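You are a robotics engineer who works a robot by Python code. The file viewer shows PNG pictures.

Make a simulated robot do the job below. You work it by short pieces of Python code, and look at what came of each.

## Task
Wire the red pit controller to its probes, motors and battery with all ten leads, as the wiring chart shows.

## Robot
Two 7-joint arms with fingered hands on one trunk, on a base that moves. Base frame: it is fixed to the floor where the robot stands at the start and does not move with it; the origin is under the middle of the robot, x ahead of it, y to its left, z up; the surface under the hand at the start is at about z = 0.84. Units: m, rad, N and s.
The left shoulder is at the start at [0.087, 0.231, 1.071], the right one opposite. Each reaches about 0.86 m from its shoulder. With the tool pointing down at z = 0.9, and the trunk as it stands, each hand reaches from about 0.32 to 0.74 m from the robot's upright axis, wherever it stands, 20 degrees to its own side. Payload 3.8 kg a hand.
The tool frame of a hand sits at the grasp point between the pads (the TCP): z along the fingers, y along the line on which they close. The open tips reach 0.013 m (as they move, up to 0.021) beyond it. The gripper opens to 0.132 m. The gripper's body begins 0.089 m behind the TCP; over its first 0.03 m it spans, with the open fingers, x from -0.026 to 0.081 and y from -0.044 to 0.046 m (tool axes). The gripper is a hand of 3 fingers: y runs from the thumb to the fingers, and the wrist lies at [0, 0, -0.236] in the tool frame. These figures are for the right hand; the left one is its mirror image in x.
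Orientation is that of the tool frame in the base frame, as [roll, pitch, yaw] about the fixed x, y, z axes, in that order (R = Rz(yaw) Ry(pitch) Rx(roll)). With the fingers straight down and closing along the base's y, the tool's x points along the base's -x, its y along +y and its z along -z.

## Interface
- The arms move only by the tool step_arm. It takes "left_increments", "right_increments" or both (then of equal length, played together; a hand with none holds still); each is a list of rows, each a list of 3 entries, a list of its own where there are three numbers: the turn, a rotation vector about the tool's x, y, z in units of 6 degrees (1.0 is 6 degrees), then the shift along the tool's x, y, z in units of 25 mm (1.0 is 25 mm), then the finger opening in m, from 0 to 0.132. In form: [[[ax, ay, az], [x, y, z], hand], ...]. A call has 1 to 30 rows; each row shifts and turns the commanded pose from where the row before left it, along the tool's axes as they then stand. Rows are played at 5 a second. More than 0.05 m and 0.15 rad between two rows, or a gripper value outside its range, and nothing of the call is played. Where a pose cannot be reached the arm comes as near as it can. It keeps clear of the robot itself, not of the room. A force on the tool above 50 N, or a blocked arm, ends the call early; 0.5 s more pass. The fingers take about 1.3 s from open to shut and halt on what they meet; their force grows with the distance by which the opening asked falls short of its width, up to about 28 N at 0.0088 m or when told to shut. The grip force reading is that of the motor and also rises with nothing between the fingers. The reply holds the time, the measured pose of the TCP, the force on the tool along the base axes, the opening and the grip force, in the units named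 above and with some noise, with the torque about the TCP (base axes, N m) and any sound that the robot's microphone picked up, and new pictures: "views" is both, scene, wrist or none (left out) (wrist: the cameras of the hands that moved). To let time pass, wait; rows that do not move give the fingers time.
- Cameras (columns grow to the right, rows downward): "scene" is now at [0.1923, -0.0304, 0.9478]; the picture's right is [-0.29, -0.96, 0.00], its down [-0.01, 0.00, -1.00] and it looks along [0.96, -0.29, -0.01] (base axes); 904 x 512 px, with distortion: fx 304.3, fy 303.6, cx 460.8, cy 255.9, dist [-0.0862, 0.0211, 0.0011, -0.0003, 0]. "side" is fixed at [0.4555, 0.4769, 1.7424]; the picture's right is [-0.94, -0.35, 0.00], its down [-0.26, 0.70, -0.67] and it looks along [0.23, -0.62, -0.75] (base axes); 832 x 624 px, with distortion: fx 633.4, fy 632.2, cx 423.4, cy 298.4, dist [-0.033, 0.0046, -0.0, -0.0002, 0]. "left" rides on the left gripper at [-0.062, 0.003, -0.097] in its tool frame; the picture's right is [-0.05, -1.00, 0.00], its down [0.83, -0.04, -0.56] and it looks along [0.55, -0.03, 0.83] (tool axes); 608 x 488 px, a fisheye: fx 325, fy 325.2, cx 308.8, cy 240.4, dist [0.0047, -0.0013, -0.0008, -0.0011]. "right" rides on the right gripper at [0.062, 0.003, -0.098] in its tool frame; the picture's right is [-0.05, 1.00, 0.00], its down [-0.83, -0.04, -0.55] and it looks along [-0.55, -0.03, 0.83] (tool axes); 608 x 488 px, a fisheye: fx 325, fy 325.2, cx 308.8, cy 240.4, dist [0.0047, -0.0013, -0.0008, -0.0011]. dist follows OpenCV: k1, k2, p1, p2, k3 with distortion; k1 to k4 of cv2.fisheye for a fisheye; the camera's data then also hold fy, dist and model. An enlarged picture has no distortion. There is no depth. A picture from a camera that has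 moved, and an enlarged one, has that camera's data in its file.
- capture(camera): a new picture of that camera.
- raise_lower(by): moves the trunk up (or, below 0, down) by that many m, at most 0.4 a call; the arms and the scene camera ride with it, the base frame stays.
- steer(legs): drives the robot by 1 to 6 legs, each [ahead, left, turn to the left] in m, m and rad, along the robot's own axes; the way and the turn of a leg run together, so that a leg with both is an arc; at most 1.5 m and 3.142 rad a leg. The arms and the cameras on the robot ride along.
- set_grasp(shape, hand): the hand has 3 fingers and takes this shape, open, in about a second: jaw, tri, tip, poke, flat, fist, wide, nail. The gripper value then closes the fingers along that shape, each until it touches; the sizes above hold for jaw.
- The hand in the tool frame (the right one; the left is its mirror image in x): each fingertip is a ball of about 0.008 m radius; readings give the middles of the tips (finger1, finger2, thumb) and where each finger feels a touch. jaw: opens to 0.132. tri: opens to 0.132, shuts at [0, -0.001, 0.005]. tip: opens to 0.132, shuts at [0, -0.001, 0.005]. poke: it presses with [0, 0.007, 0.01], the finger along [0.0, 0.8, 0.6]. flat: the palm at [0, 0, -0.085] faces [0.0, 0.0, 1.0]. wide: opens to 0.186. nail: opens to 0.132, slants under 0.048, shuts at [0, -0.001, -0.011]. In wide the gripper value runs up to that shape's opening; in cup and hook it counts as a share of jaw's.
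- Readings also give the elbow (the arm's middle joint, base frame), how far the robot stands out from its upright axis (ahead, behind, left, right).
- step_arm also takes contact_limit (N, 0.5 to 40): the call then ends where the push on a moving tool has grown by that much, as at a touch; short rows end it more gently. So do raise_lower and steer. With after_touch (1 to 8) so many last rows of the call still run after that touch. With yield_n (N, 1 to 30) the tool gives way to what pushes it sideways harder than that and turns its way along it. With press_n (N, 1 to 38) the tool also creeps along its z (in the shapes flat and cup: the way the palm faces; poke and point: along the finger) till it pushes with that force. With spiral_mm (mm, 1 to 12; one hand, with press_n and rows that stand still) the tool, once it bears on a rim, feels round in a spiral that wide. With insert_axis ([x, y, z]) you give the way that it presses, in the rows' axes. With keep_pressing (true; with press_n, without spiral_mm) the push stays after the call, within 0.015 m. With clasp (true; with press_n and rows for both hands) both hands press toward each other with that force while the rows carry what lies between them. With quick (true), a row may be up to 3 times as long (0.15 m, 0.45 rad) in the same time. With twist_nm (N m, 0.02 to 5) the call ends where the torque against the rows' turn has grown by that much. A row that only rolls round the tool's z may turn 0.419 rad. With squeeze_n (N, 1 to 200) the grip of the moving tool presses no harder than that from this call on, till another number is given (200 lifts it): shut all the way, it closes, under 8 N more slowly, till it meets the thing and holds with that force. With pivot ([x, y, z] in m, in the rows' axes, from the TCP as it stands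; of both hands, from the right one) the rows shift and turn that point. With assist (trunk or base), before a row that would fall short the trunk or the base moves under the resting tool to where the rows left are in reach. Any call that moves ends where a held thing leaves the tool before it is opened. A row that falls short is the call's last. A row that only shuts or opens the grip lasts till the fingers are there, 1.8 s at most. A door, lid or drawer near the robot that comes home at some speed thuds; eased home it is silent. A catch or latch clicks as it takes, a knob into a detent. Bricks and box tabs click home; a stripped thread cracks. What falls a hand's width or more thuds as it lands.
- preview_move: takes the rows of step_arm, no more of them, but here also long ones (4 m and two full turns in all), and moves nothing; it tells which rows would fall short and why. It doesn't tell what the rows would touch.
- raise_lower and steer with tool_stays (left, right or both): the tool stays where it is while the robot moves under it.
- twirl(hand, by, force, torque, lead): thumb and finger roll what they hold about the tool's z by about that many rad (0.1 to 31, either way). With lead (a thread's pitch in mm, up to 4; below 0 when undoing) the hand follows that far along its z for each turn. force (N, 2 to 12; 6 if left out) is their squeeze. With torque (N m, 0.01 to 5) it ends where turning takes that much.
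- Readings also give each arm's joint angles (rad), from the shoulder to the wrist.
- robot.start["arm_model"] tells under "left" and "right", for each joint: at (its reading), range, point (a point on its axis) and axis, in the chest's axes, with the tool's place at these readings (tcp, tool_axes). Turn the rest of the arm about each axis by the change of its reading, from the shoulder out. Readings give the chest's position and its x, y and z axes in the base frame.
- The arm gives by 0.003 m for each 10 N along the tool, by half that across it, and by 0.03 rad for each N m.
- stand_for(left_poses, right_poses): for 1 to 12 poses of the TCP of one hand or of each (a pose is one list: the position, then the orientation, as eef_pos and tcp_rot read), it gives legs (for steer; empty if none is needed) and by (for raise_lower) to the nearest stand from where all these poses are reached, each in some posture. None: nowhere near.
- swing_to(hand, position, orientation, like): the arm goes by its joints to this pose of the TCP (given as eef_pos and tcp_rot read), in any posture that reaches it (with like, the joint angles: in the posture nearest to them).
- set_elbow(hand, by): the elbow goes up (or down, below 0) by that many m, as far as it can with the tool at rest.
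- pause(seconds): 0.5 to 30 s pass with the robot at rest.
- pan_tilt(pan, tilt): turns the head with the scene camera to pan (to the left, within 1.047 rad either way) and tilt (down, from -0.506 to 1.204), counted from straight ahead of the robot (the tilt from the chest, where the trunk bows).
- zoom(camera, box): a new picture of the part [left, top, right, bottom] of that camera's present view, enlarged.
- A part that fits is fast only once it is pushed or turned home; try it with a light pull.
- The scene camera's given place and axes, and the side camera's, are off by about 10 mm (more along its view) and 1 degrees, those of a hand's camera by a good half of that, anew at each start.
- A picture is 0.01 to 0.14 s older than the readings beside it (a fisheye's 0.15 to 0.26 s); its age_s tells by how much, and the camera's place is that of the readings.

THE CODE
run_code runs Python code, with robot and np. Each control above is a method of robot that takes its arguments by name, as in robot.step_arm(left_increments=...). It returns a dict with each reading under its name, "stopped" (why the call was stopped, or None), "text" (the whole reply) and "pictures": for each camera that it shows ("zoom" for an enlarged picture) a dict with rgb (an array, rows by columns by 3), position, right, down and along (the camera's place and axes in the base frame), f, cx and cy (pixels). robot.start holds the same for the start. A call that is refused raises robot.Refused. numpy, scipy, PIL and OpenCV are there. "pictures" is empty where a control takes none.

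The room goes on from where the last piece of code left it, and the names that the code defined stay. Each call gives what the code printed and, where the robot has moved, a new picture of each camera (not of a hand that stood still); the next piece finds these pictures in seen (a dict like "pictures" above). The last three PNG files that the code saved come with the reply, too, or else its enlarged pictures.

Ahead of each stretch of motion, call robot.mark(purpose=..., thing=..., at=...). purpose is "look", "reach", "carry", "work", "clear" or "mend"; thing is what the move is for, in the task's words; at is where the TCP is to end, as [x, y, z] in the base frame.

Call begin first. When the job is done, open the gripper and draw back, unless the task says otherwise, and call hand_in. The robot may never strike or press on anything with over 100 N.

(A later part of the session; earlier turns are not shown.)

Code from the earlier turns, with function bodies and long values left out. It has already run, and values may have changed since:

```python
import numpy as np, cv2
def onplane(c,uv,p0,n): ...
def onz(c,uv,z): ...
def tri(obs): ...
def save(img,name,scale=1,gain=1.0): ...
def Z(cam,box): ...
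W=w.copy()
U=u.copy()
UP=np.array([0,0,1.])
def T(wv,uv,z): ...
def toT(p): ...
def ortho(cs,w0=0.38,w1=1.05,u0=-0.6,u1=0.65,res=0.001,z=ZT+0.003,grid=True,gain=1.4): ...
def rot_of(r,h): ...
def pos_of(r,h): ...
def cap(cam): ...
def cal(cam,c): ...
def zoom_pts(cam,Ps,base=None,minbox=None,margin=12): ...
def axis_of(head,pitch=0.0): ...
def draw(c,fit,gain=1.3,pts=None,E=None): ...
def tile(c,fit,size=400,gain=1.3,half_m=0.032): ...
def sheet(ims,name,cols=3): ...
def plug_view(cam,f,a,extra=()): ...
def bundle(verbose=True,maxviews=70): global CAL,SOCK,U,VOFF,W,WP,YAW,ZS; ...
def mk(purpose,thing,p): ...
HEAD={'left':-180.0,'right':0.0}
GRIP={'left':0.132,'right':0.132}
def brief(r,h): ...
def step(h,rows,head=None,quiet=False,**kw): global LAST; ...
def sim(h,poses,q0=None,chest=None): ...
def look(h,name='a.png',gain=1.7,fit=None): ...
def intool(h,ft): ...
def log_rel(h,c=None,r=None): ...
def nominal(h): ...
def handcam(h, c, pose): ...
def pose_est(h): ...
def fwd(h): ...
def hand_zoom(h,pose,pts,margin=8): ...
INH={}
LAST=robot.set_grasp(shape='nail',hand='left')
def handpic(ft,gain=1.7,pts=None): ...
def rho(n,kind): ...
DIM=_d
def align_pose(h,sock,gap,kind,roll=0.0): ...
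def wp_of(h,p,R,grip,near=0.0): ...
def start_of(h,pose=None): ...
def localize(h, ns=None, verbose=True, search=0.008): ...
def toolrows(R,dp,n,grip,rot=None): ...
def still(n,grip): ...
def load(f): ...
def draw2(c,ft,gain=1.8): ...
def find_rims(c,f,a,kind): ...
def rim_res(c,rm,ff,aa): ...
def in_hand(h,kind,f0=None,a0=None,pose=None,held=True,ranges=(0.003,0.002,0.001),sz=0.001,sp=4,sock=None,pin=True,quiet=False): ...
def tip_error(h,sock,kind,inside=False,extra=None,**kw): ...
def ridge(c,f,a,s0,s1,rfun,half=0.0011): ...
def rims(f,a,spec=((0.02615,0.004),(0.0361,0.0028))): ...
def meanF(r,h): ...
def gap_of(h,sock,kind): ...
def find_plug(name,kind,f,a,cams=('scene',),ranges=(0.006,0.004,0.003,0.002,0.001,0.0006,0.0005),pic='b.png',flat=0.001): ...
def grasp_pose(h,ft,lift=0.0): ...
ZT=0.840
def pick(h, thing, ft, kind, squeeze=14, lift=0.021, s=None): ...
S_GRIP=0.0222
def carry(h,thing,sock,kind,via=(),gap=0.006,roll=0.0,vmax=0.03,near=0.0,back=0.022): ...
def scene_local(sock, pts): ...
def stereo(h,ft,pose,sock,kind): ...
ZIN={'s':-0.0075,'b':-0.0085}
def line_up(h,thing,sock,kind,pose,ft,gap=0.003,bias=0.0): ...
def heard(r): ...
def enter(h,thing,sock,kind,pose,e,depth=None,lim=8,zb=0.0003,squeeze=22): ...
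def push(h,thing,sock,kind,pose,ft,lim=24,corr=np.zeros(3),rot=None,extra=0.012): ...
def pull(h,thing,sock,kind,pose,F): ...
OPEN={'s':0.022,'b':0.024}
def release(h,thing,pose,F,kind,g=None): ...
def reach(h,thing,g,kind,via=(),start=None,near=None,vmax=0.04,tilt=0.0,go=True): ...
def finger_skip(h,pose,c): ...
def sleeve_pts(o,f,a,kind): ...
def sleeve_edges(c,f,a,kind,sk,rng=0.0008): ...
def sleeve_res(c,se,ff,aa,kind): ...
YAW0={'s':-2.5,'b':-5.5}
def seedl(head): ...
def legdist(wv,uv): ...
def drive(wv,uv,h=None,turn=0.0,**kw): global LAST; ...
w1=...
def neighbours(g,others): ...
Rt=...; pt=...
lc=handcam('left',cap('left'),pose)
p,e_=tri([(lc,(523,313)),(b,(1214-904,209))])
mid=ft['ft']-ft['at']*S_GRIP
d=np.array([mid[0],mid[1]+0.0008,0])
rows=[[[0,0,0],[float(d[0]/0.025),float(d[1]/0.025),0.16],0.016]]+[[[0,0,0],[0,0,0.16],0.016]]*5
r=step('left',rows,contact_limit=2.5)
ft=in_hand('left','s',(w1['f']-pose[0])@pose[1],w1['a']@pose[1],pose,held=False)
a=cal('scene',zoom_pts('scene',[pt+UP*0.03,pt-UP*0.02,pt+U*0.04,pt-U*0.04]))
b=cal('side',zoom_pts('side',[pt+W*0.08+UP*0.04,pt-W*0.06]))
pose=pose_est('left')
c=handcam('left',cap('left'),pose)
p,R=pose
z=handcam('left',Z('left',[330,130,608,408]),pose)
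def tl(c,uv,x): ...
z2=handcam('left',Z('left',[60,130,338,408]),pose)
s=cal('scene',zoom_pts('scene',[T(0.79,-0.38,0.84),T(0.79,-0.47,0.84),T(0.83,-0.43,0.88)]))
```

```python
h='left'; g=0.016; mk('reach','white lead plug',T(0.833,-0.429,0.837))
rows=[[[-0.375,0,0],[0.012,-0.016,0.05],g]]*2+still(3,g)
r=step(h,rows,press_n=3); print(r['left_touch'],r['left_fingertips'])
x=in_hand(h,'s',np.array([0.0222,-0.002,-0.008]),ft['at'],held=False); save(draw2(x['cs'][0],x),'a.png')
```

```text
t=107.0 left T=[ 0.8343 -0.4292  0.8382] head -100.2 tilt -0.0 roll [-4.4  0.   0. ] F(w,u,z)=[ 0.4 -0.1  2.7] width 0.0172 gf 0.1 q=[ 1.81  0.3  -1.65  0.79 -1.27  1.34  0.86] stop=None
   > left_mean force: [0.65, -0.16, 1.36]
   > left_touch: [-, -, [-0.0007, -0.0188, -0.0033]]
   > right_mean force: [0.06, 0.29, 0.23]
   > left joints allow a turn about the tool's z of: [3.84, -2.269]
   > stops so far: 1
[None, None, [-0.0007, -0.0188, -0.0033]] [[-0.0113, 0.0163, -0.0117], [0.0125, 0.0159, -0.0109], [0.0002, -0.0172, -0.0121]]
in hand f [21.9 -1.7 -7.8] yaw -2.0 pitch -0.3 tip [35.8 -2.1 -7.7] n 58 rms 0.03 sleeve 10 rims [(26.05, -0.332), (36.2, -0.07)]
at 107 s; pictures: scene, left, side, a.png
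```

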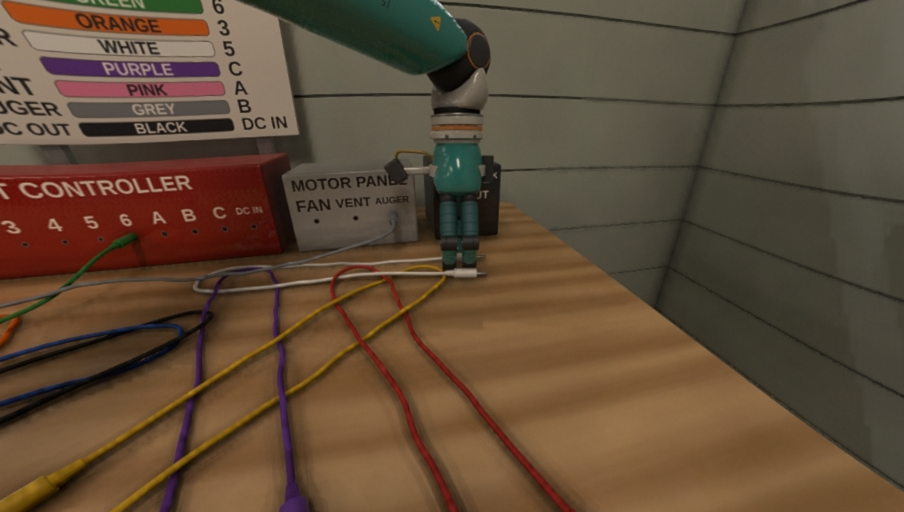

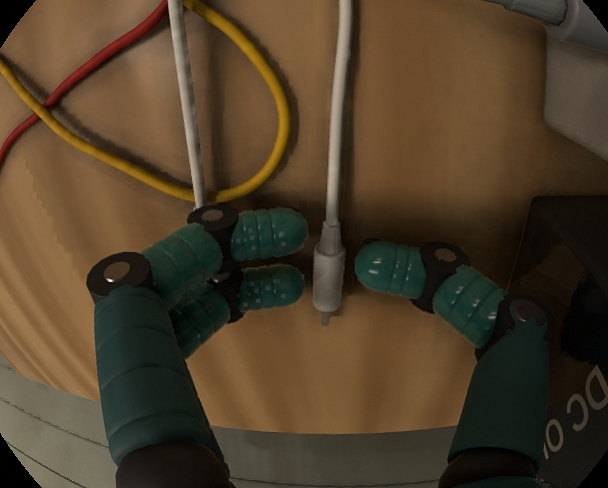

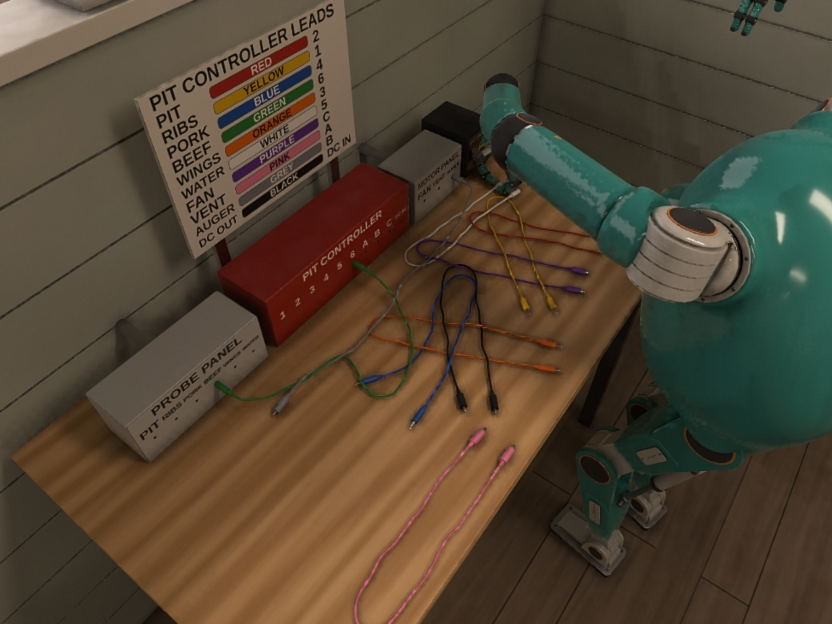

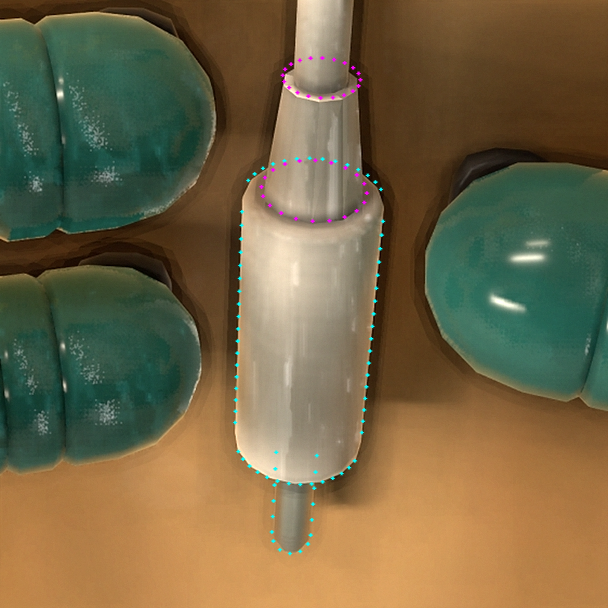

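```python
mk('reach','white lead plug',pos_of(LAST,h))
r=step(h,still(4,0),press_n=3,squeeze_n=12,quiet=True)
if r[h+'_gripper_force']<0.7*12: r=step(h,still(2,0),press_n=3,quiet=True)
brief(r,h); x=in_hand(h,'s',x['ft'],x['at'])
if abs(x['ft'][2]+0.0078)<0.0015 and r[h+'_gripper_force']>8:
    pose=pose_est(h); mk('carry','white lead plug',pose[0]+UP*0.021)
    r=step(h,toolrows(pose[1],UP*0.005,1,0)+toolrows(pose[1],UP*0.016-W*0.004,2,0)); log_rel(h)
    x=in_hand(h,'s',x['ft'],x['at']); INH[h]=(x['ft'],x['at'])
save(draw2(x['cs'][0],x),'a.png')
```

```text
t=108.5 left T=[ 0.8333 -0.4298  0.8387] head -100.2 tilt -0.0 roll [-4.5  0.  -0. ] F(w,u,z)=[-0.5  0.4  2.9] width 0.0047 gf 11.4 q=[ 1.81  0.29 -1.65  0.78 -1.27  1.34  0.86] stop=None
   > left_mean force: [0.21, 0.15, 2.45]
   > left_touch: [[-0.0112, 0.0027, -0.0095], [0.0108, 0.0044, -0.0096], [-0.0007, -0.0051, -0.0111]]
   > right_mean force: [-0.42, 0.12, 0.05]
   > left joints allow a turn about the tool's z of: [3.84, -2.269]
   > stops so far: 1
in hand f [21.6 -2.7 -9. ] yaw -2.4 pitch -0.6 tip [35.5 -3.3 -8.8] n 31 rms 0.04 sleeve 3 rims [(26.0, -0.399), (36.25, -0.052)]
t=109.6 left T=[ 0.8285 -0.4304  0.8571] head -100.2 tilt -0.0 roll [-4.5  0.  -0. ] F(w,u,z)=[-0.5 -0.7 -0.2] width 0.0044 gf 11.9 q=[ 1.84  0.33 -1.64  0.85 -1.26  1.36  0.89] stop=None
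   > left_touch: [[-0.0114, 0.0021, -0.0089], [0.0109, 0.0042, -0.0105], [0.0018, -0.005, -0.0103]]
   > left joints allow a turn about the tool's z of: [3.84, -2.094]
   > stops so far: 1
in hand f [21.9 -2.7 -8.5] yaw -2.5 pitch -0.1 tip [35.8 -3.3 -8.5] n 31 rms 0.05 sleeve 3 rims [(26.0, -0.426), (36.25, -0.045)]
at 110 s; pictures: scene, left, side, a.png
```

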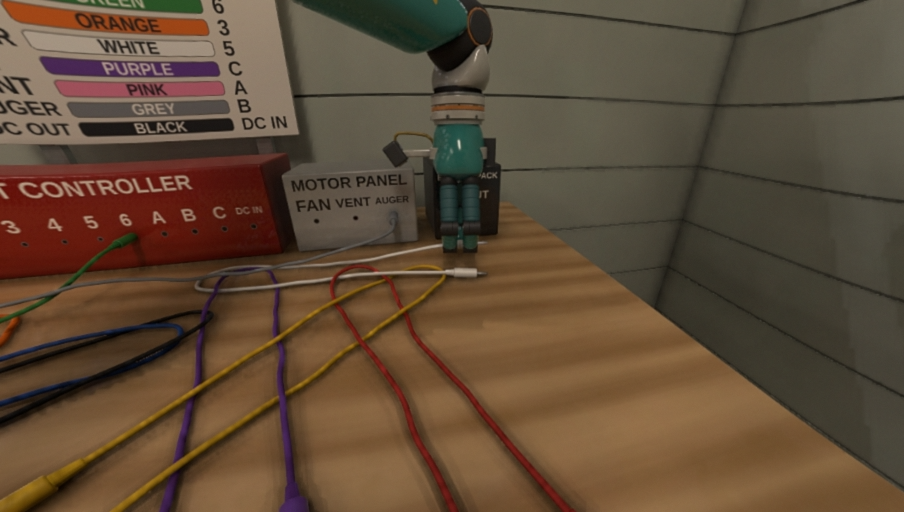

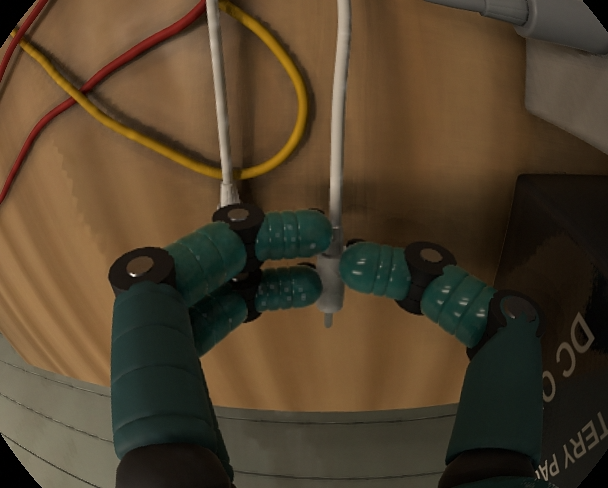

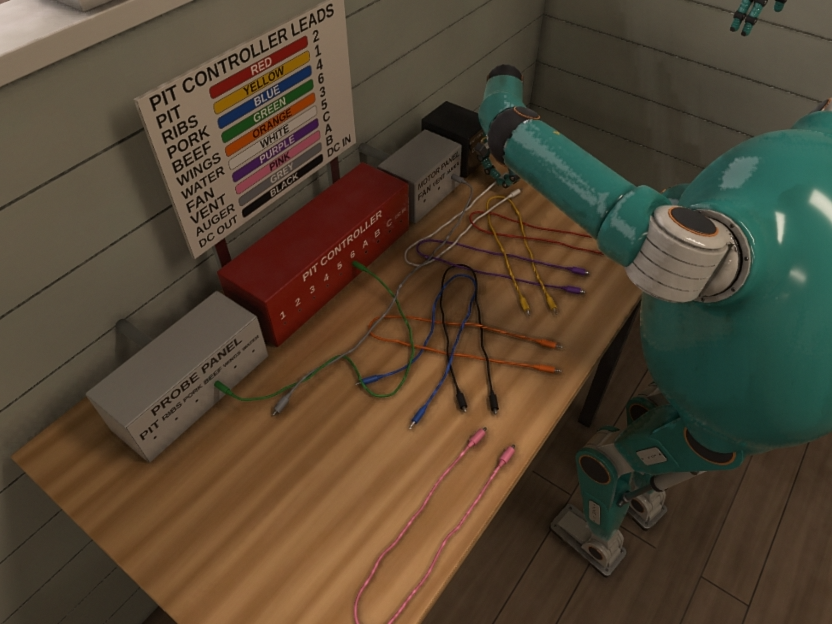

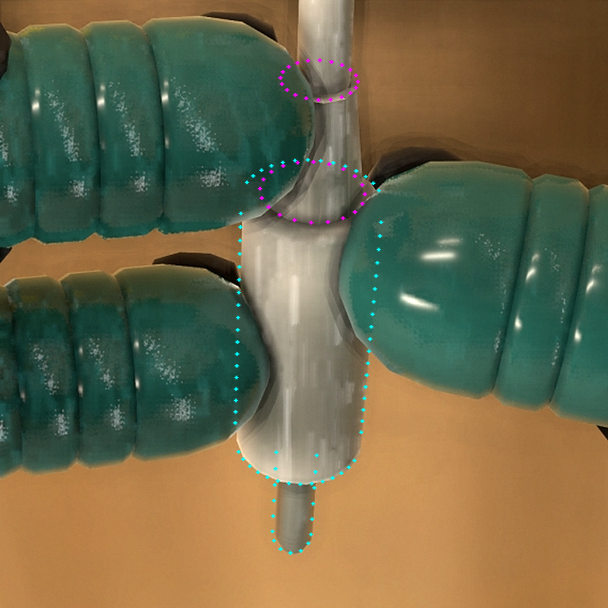

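```python
pose=pose_est(h); p,R=pose
box=np.array([[x_,y_,z_] for x_ in(-0.026,0.026) for y_ in(-0.044,0.046) for z_ in(-0.089,-0.119)])
s=cal('scene',zoom_pts('scene',[p+R@np.array([0,0,0.005]),p+R@np.array([0,0,-0.15])]))
save(draw(s,None,1.6,p+box@R.T),'a.png')
s2=cal('side',zoom_pts('side',[p+R@np.array([0,0,0.005]),p+R@np.array([0,0,-0.15])]))
save(draw(s2,None,1.8,p+box@R.T),'b.png')
pr=pos_of(LAST,'right'); Rr=rot_of(LAST,'right')
s3=cal('side',zoom_pts('side',[pr,pr+Rr@np.array([0,0,-0.15])]))
save(draw(s3,None,1.8,pr+box@Rr.T),'c.png')
```

```text
at 110 s; pictures: a.png, b.png, c.png
```

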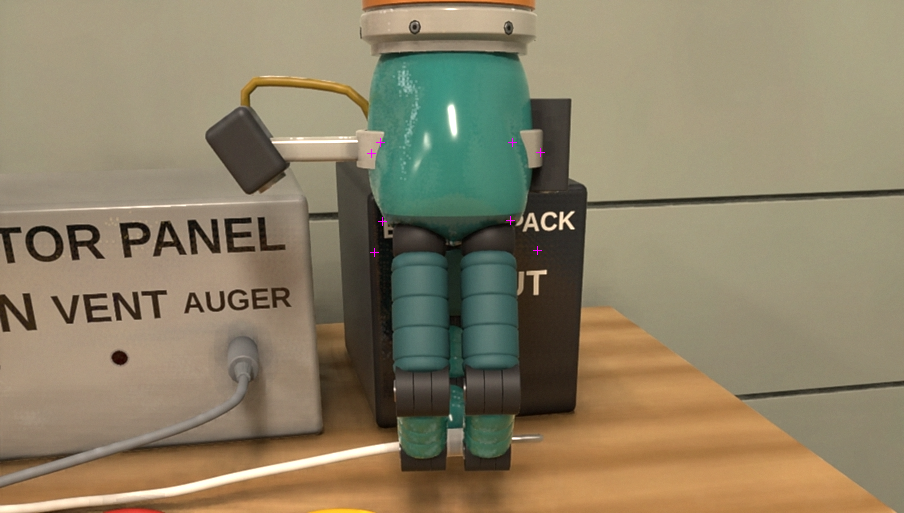

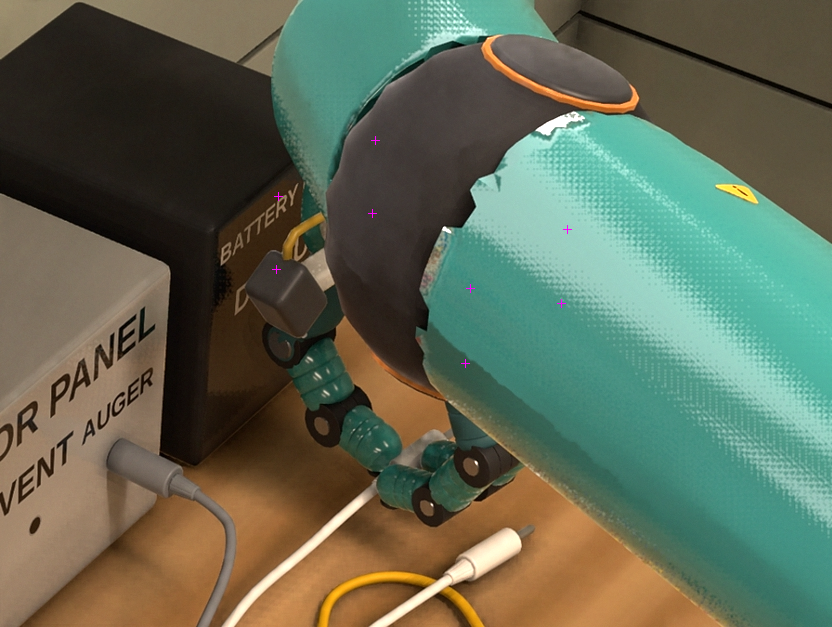

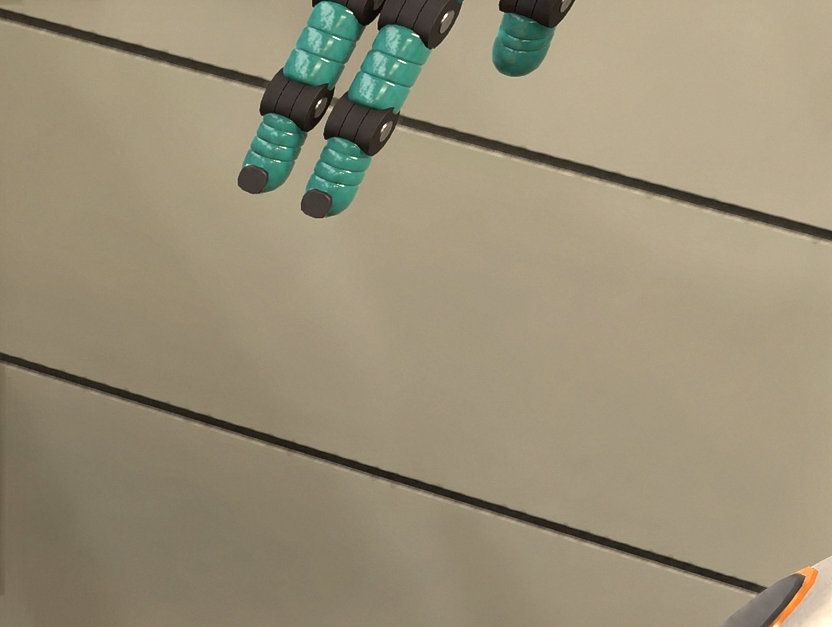

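```python
p_,R_=align_pose(h,'5',0.006,'s',-12.5); e_=wp_of(h,p_,R_,0.0); print(toT(p_),e_[1:])
via=[(T(0.805,-0.37,0.897),-88,0,0.0,np.array([-0.06,0,0])),(T(0.79,-0.2,0.915),-50,0,0.0,e_[4]*0.6),(T(0.805,-0.03,0.912),-10,0,0.0,e_[4])]
out=carry(h,'white lead plug','5','s',via=via,roll=-12.5)
if out: pose,ft,e=out; dv=stereo(h,ft,pose,'5','s')
```

```text
[0.8677 0.0145 0.8768] (np.float64(-2.567656661289994), np.float64(0.6262592887664618), 0.0, array([-0.2179, -0.0003, -0.0024]))
19 every row is in reach | sim (np.float64(0.0), np.float64(0.66))
t=113.8 left T=[0.8678 0.0168 0.877 ] head -2.5 tilt 0.4 roll [-12.6  -0.   -0.1] F(w,u,z)=[0.1 0.4 0.2] width 0.0044 gf 12.1 q=[ 1.68  1.47 -1.8   1.4  -1.03  1.07  1.83] stop=None
   > left_touch: [[-0.0115, 0.0029, -0.0081], [0.01, 0.0044, -0.0097], [0.0011, -0.0054, -0.0101]]
   > left joints allow a turn about the tool's z of: [4.887, -1.222]
   > stops so far: 1
localize ['2', '4', '5', 'C', 'DCIN'] shift [-0.9  0.3  0.7] res 0.1
in hand f [22.5 -3.  -8.1] yaw -2.4 pitch 1.0 tip [36.4 -3.5 -8.3] n 31 rms 0.03 sleeve 3 rims [(26.1, -0.503), (36.15, -0.026)]
tip - socket (w,u,z) mm [-5.8  2.3  0.7] face gap 19.7 head 0.2 pitch 0.9
scene off [-0.   0.4] depth along the hand camera ray (mm): []
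at 114 s; pictures: scene, left, side, a.png, b.png
```

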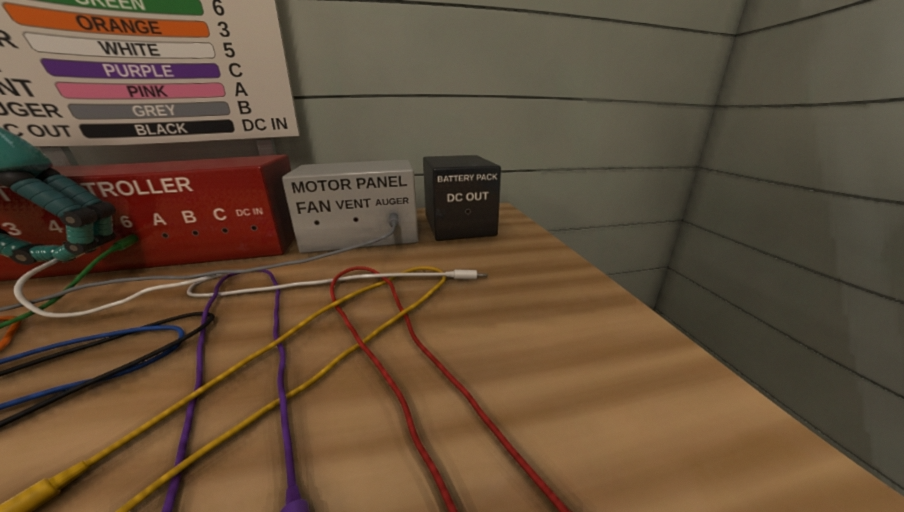

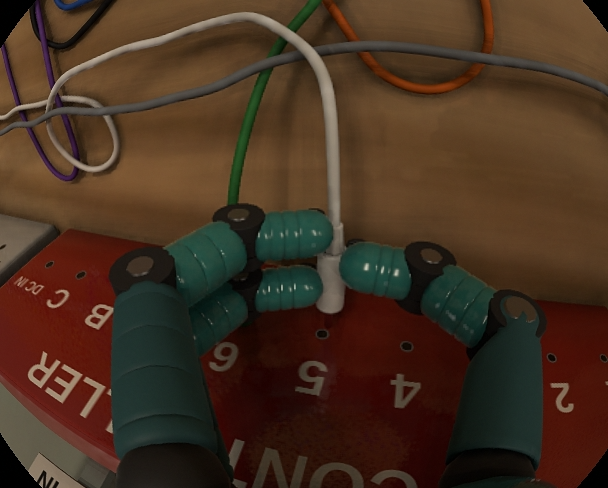

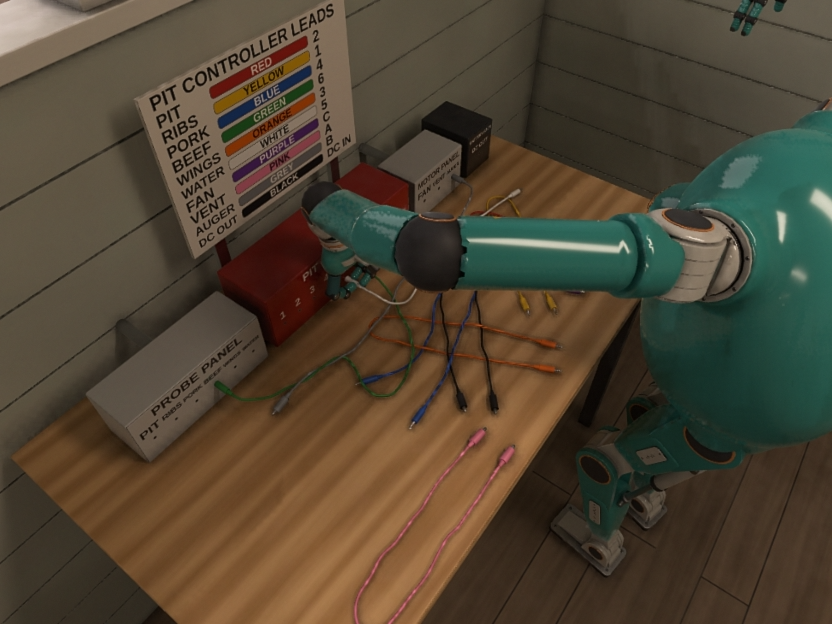

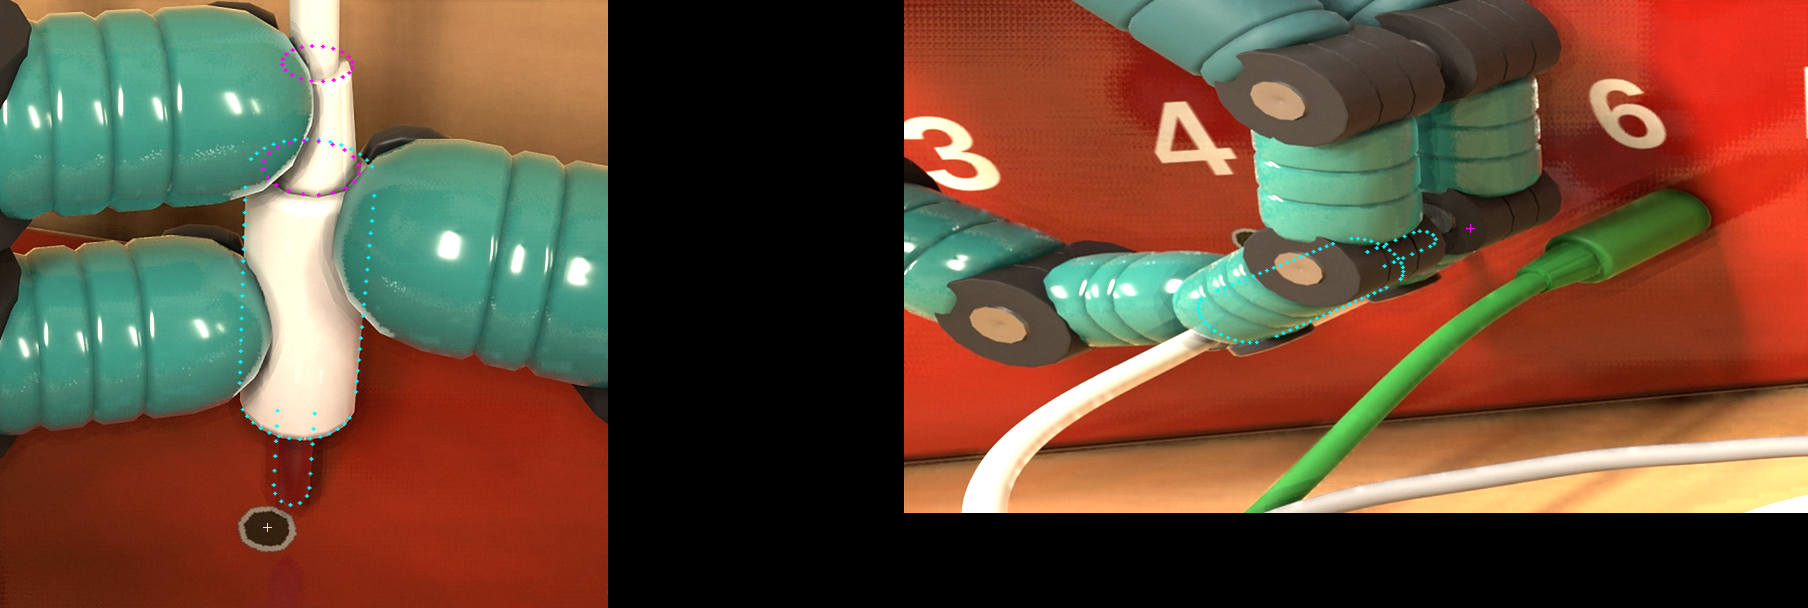

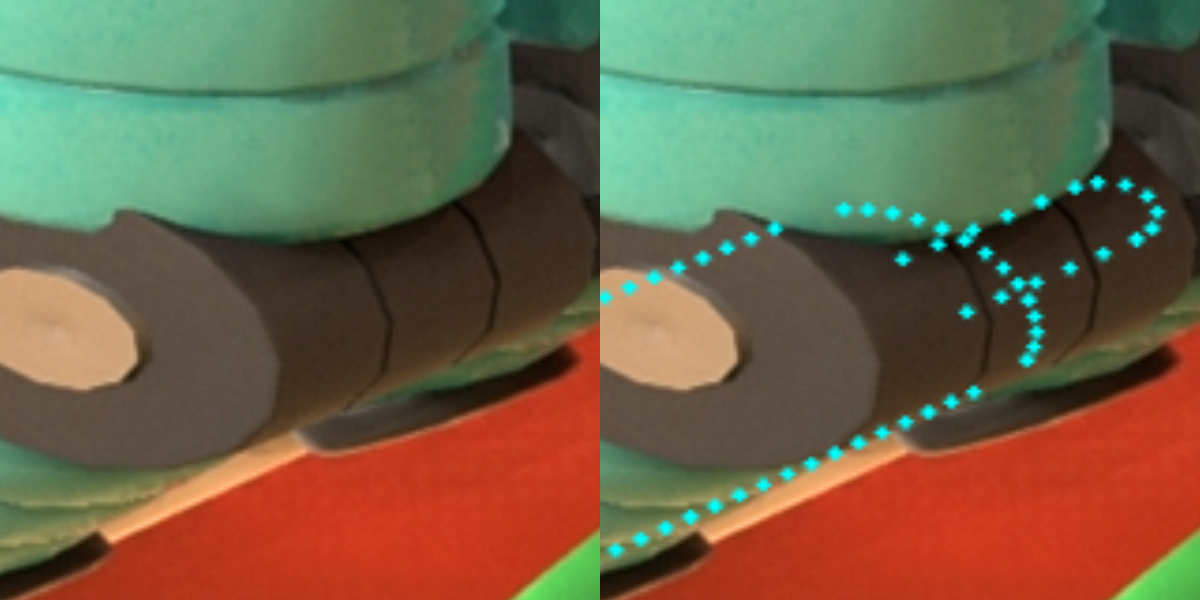

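```python
th='white lead plug'
pose,ft,e=line_up(h,th,'5','s',pose,ft)
if np.hypot(e[1],e[2])<0.0012:
    pose,ft,e,F=enter(h,th,'5','s',pose,e); print(LAST['left_touch'])
```

```text
localize ['2', '4', 'C', 'DCIN'] shift [ 0.1 -0.7  1.5] res 0.1
in hand f [22.8 -3.  -7.8] yaw -2.5 pitch 1.0 tip [36.7 -3.6 -8. ] n 31 rms 0.03 sleeve 3 rims [(26.1, -0.518), (36.1, -0.015)]
tip - socket (w,u,z) mm [-0.4 -0.5 -0.1] face gap 14.3 head 0.2 pitch 0.2
entered: F [-2.9  0.1  0.5] tq [-0.02 -0.01  0.02] gf 22.6 [] 
localize ['2', '4', 'C', 'DCIN'] shift [0.7 0.  1.1] res 0.1
in hand f [23.2 -3.6 -7.6] yaw -3.2 pitch 3.1 tip [37.  -4.4 -8.3] n 20 rms 0.03 sleeve 4 rims [(26.15, -0.46)]
tip - socket (w,u,z) mm [6.1 0.  0.2] face gap 7.8 head 1.3 pitch 1.9
[[-0.0095, 0.0013, -0.0071], [0.0111, 0.0033, -0.0091], [0.0016, -0.0056, -0.0076]]
at 116 s; pictures: scene, left, side, a.png
```

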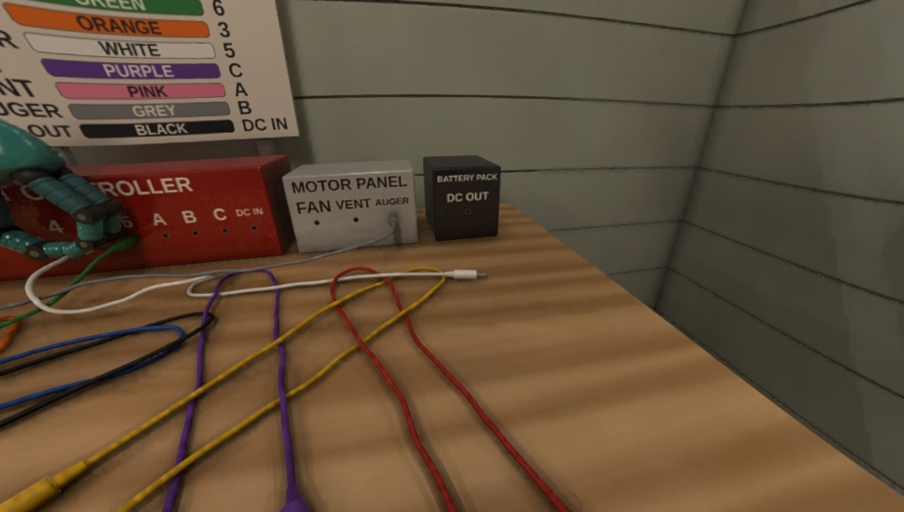

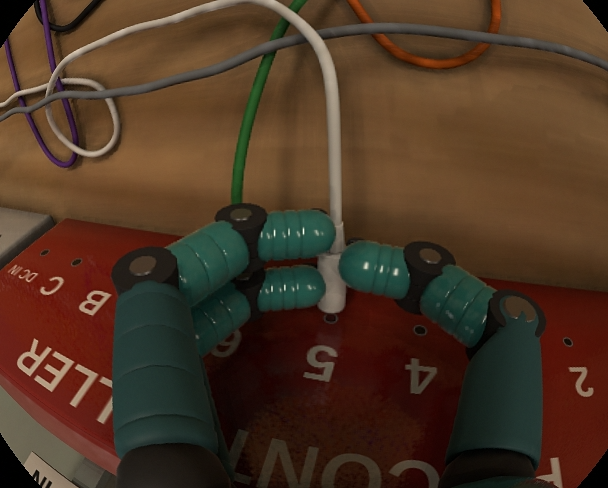

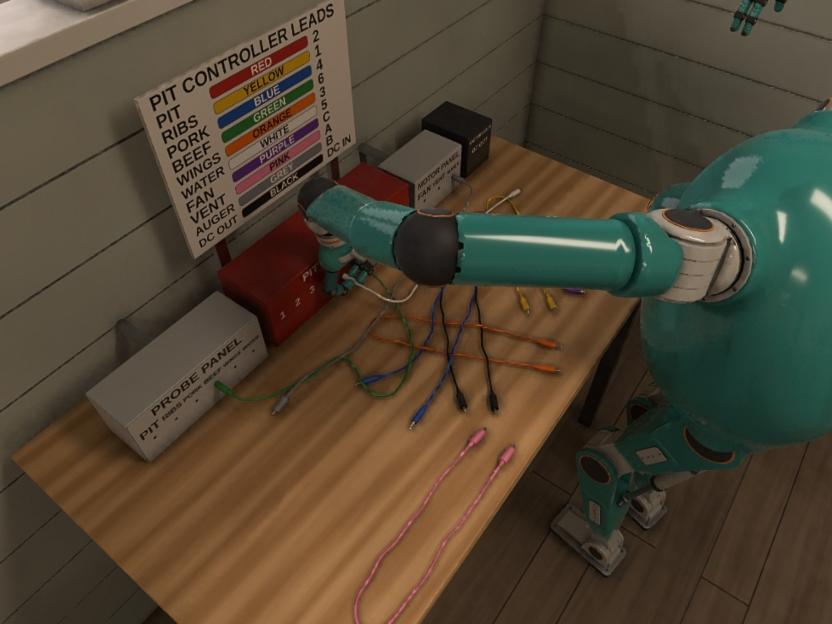

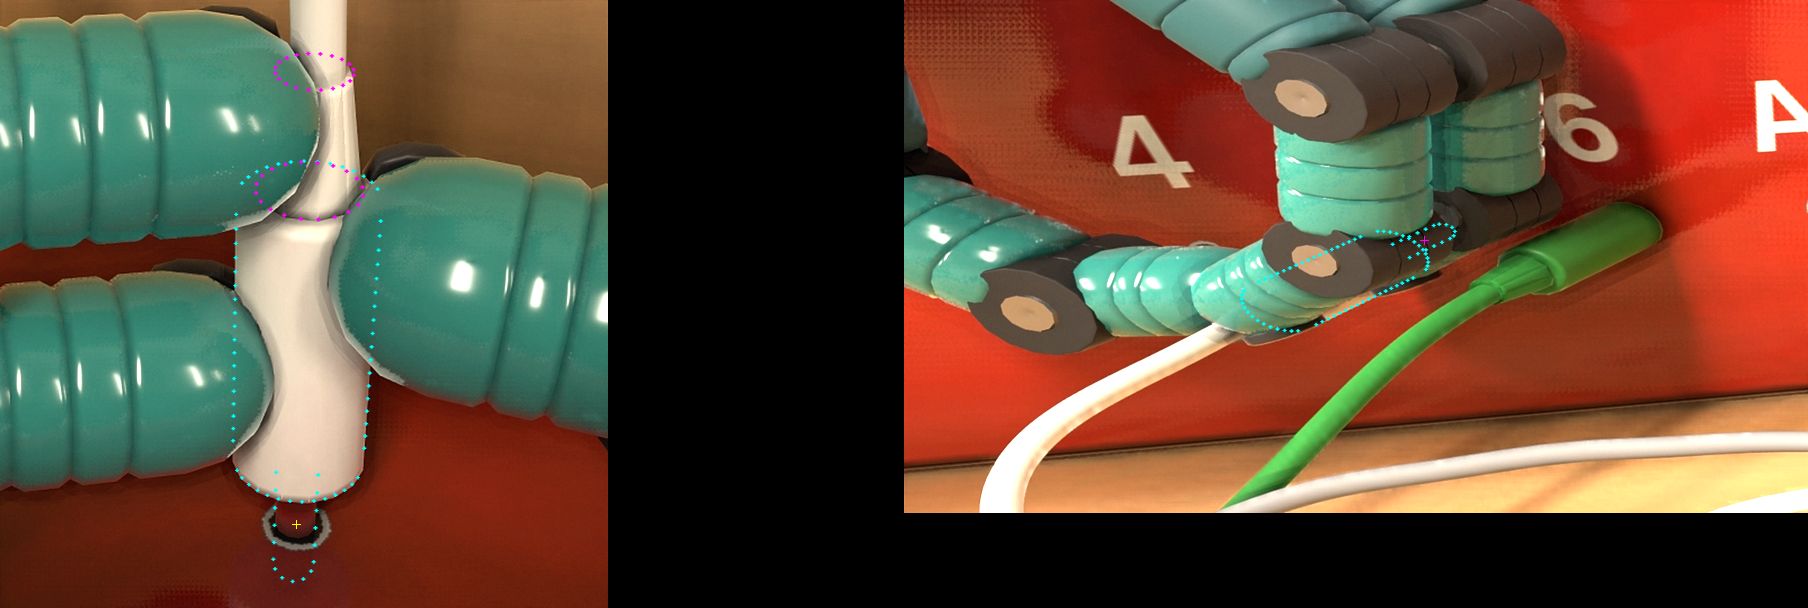

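```python
pose,ft,F,hd=push(h,th,'5','s',pose,ft,lim=20,corr=UP*0.0005)
```

```text
pushed: F [-6.8  1.2  4.2] tq [ 0.01 -0.1   0.05] gf 21.7 ['heard: snap'] stopped in row 10 (left hand): the force on the tool changed [[-0.0087, 0.0012, -0.007], [0.0113, 0.003, -0.0098], [0.0011, -0.0061, -0.0072]]
localize ['2', 'C', 'DCIN'] shift [ 0.6 -0.5  1.3] res 0.1
in hand f [22.  -3.5 -8. ] yaw -2.6 pitch 3.5 tip [35.9 -4.1 -8.9] n 18 rms 0.03 sleeve 5 rims [(26.1, -0.478), (36.15, -0.017)]
tip - socket (w,u,z) mm [13.4  0.1  0.5] face gap 0.4 head 0.8 pitch 2.2
at 119 s; pictures: scene, left, side, a.png
```

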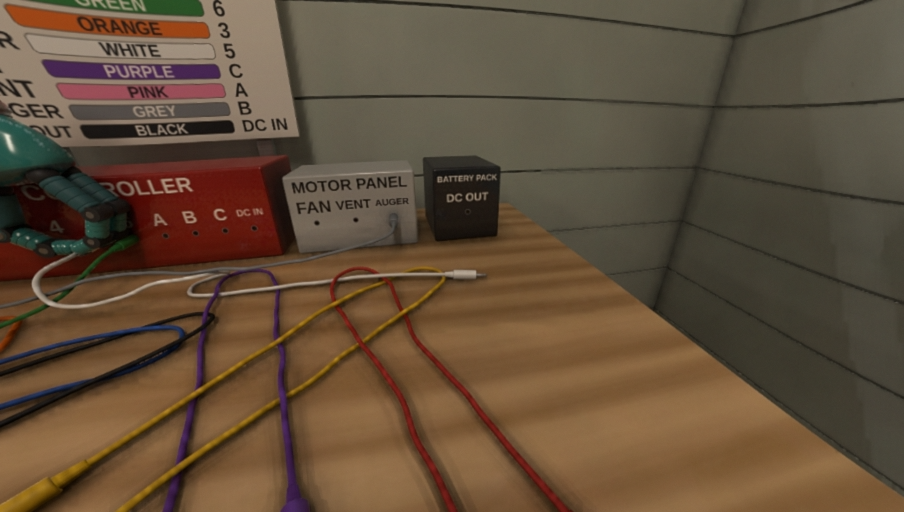

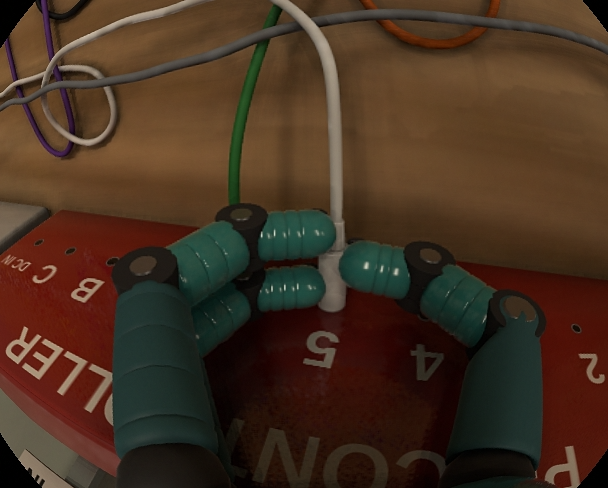

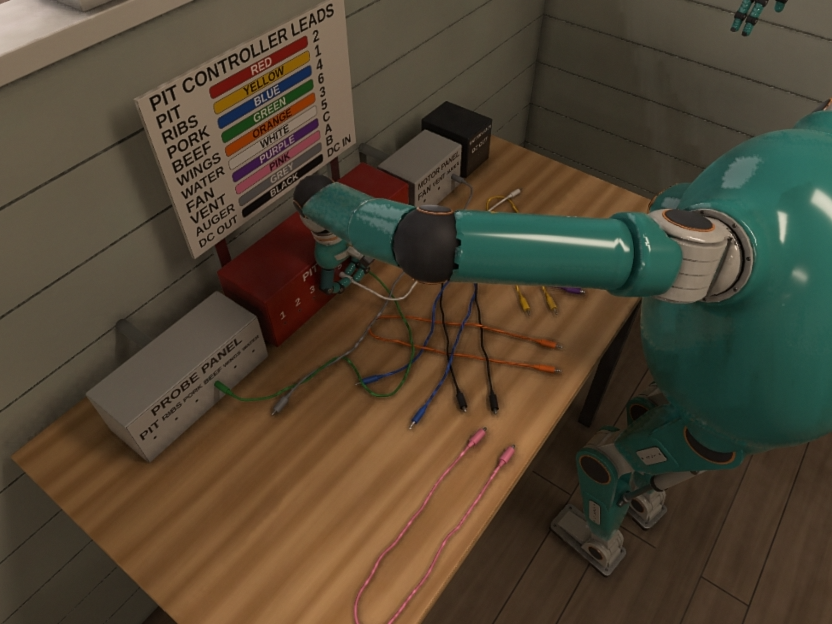

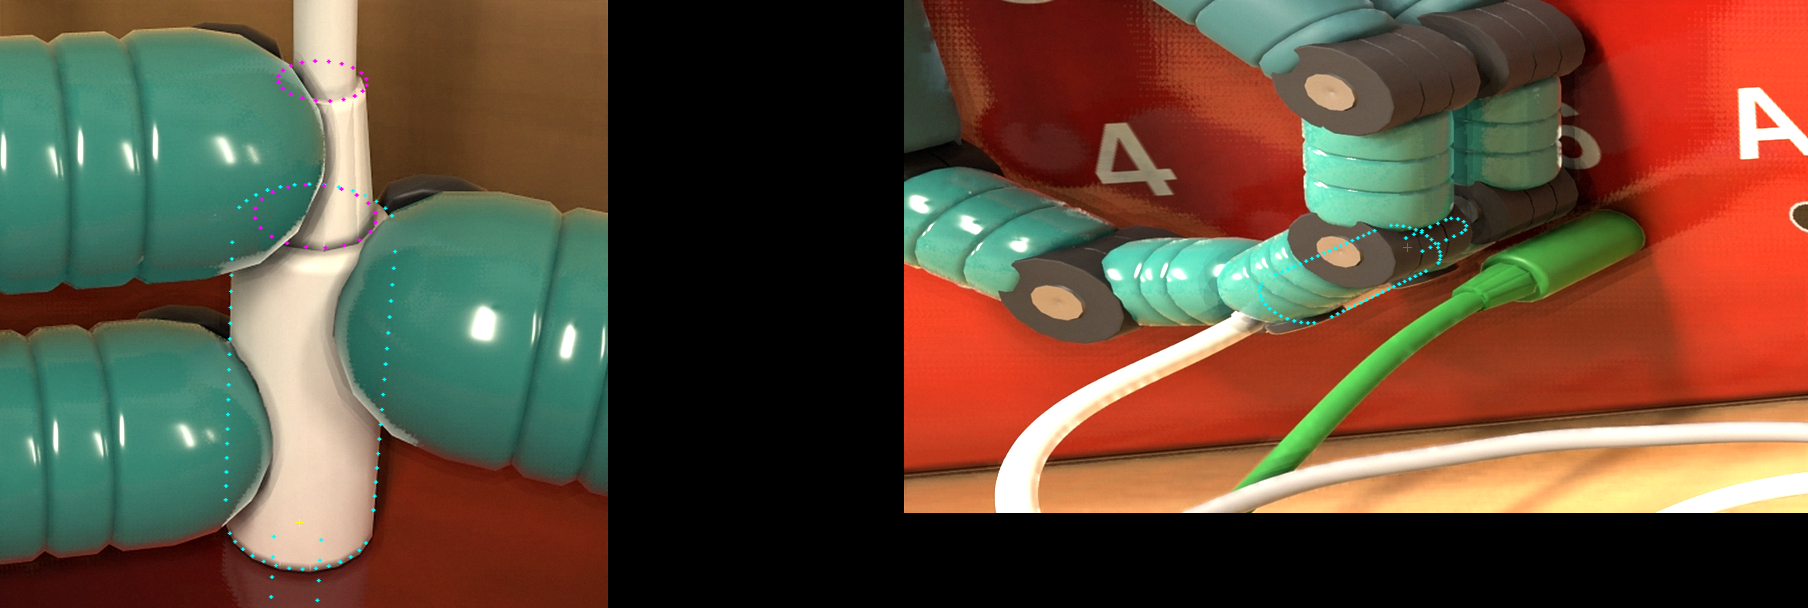

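```python
ok,pose,F=pull(h,th,'5','s',pose,F); print(ok)
n1=find_plug('n1','b',T(0.47,0.12,ZT+0.0065),axis_of(-88),cams=('side',),ranges=(0.01,0.008,0.006,0.004,0.003,0.002,0.001,0.0006),pic=None)
n2=find_plug('n2','b',T(0.523,0.122,ZT+0.0065),axis_of(-88),cams=('side',),ranges=(0.01,0.008,0.006,0.004,0.003,0.002,0.001,0.0006),pic=None)
sheet([tile(plug_view('side',g_['f'],g_['a']),g_,400,1.5,0.04) for g_ in (n1,n2)],'b.png')
o_=ortho([cal('side',cap('side'))]); print(type(o_))
save(o_,'a.png')
```

```text
pull F [3.  1.1 2.2] gap 0.4 []
True
n1 f(T)=[0.4702 0.1203 0.8464] head -89.7 pitch -0.0 n=63 rms=0.04
n2 f(T)=[0.524  0.1207 0.8464] head -95.2 pitch -0.0 n=63 rms=0.04
<class 'numpy.ndarray'>
at 120 s; pictures: scene, side, b.png, a.png
```

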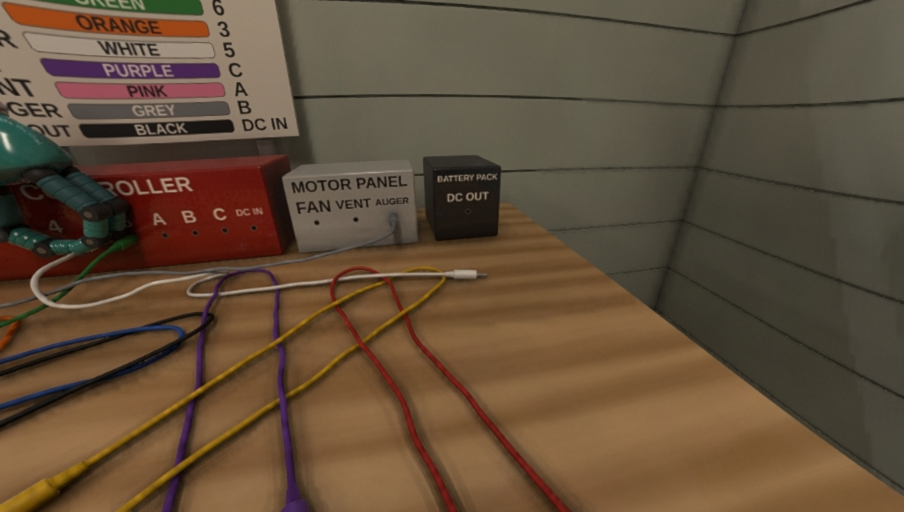

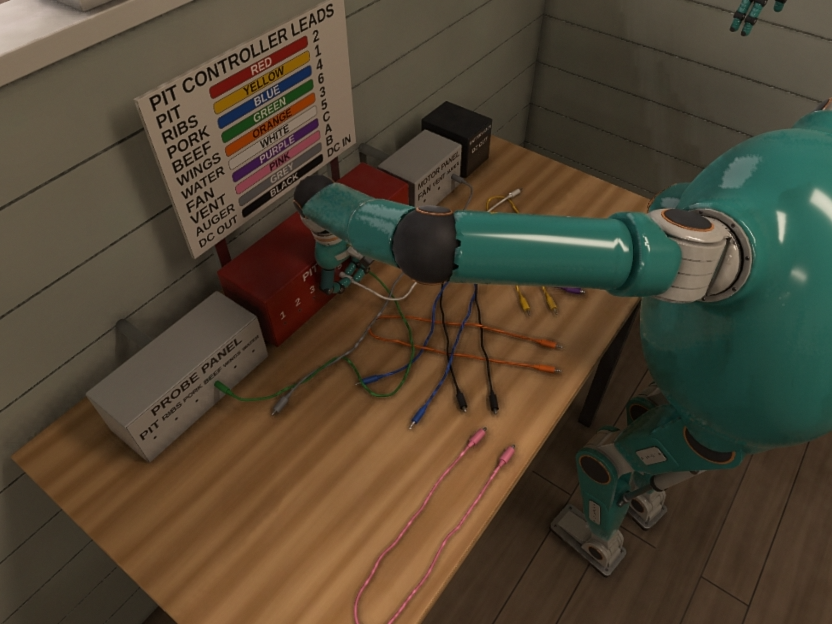

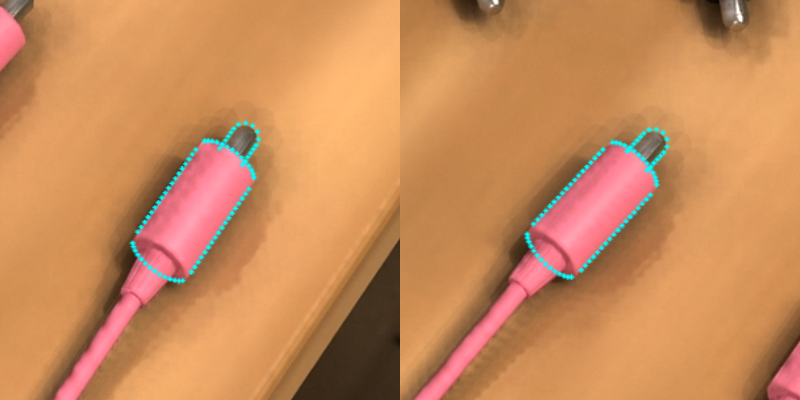

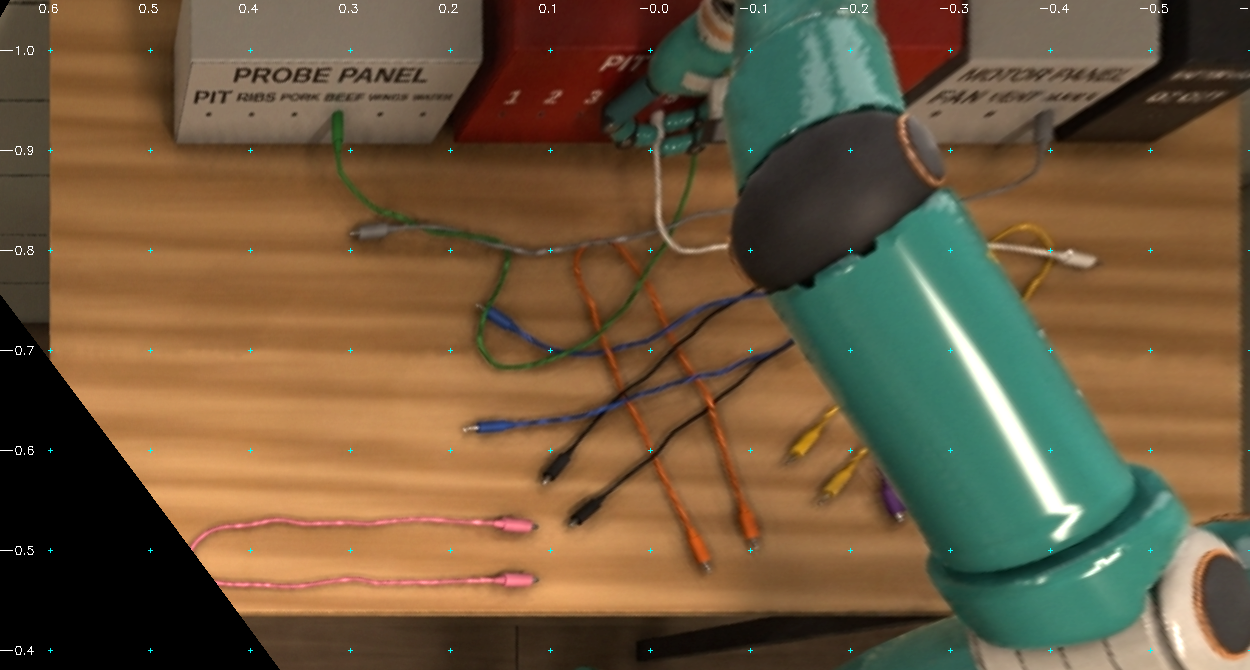

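```python
st,up=release(h,th,pose,F,'s')
th='pink lead plug'
ft=reach(h,th,n2,'b',via=[up,(T(0.82,0.04,0.925),-14,0,0.022,st[4]*0.6),(T(0.62,0.125,0.915),-75,0,0.024)],start=st,near=-95)
```

```text
released, width 0.0154 [] [None, [0.0117, 0.0339, -0.0078], None]
16 every row is in reach | sim (np.float64(0.0), np.float64(0.07))
t=124.3 left T=[0.5271 0.1432 0.8513] head -100.7 tilt 0.1 roll [-0. -0. -0.] F(w,u,z)=[ 0.1 -0.3  0.1] width 0.0227 gf 0.1 q=[ 1.44  2.43 -2.    2.42 -1.71  0.83  0.28] stop=None
   > left joints allow a turn about the tool's z of: [3.316, -2.618]
   > stops so far: 1
in hand f [21.8 -2.3  3.9] yaw -5.6 pitch -0.3 tip [31.9 -3.3  4. ] n 57 rms 0.04 sleeve 10 rims [(26.15, -0.489), (36.2, -0.056)]
f(T)=[0.5251 0.1217 0.8472] head -95.2 pitch -0.3 n=57 rms=0.04
at 124 s; pictures: scene, left, side, a.png
```

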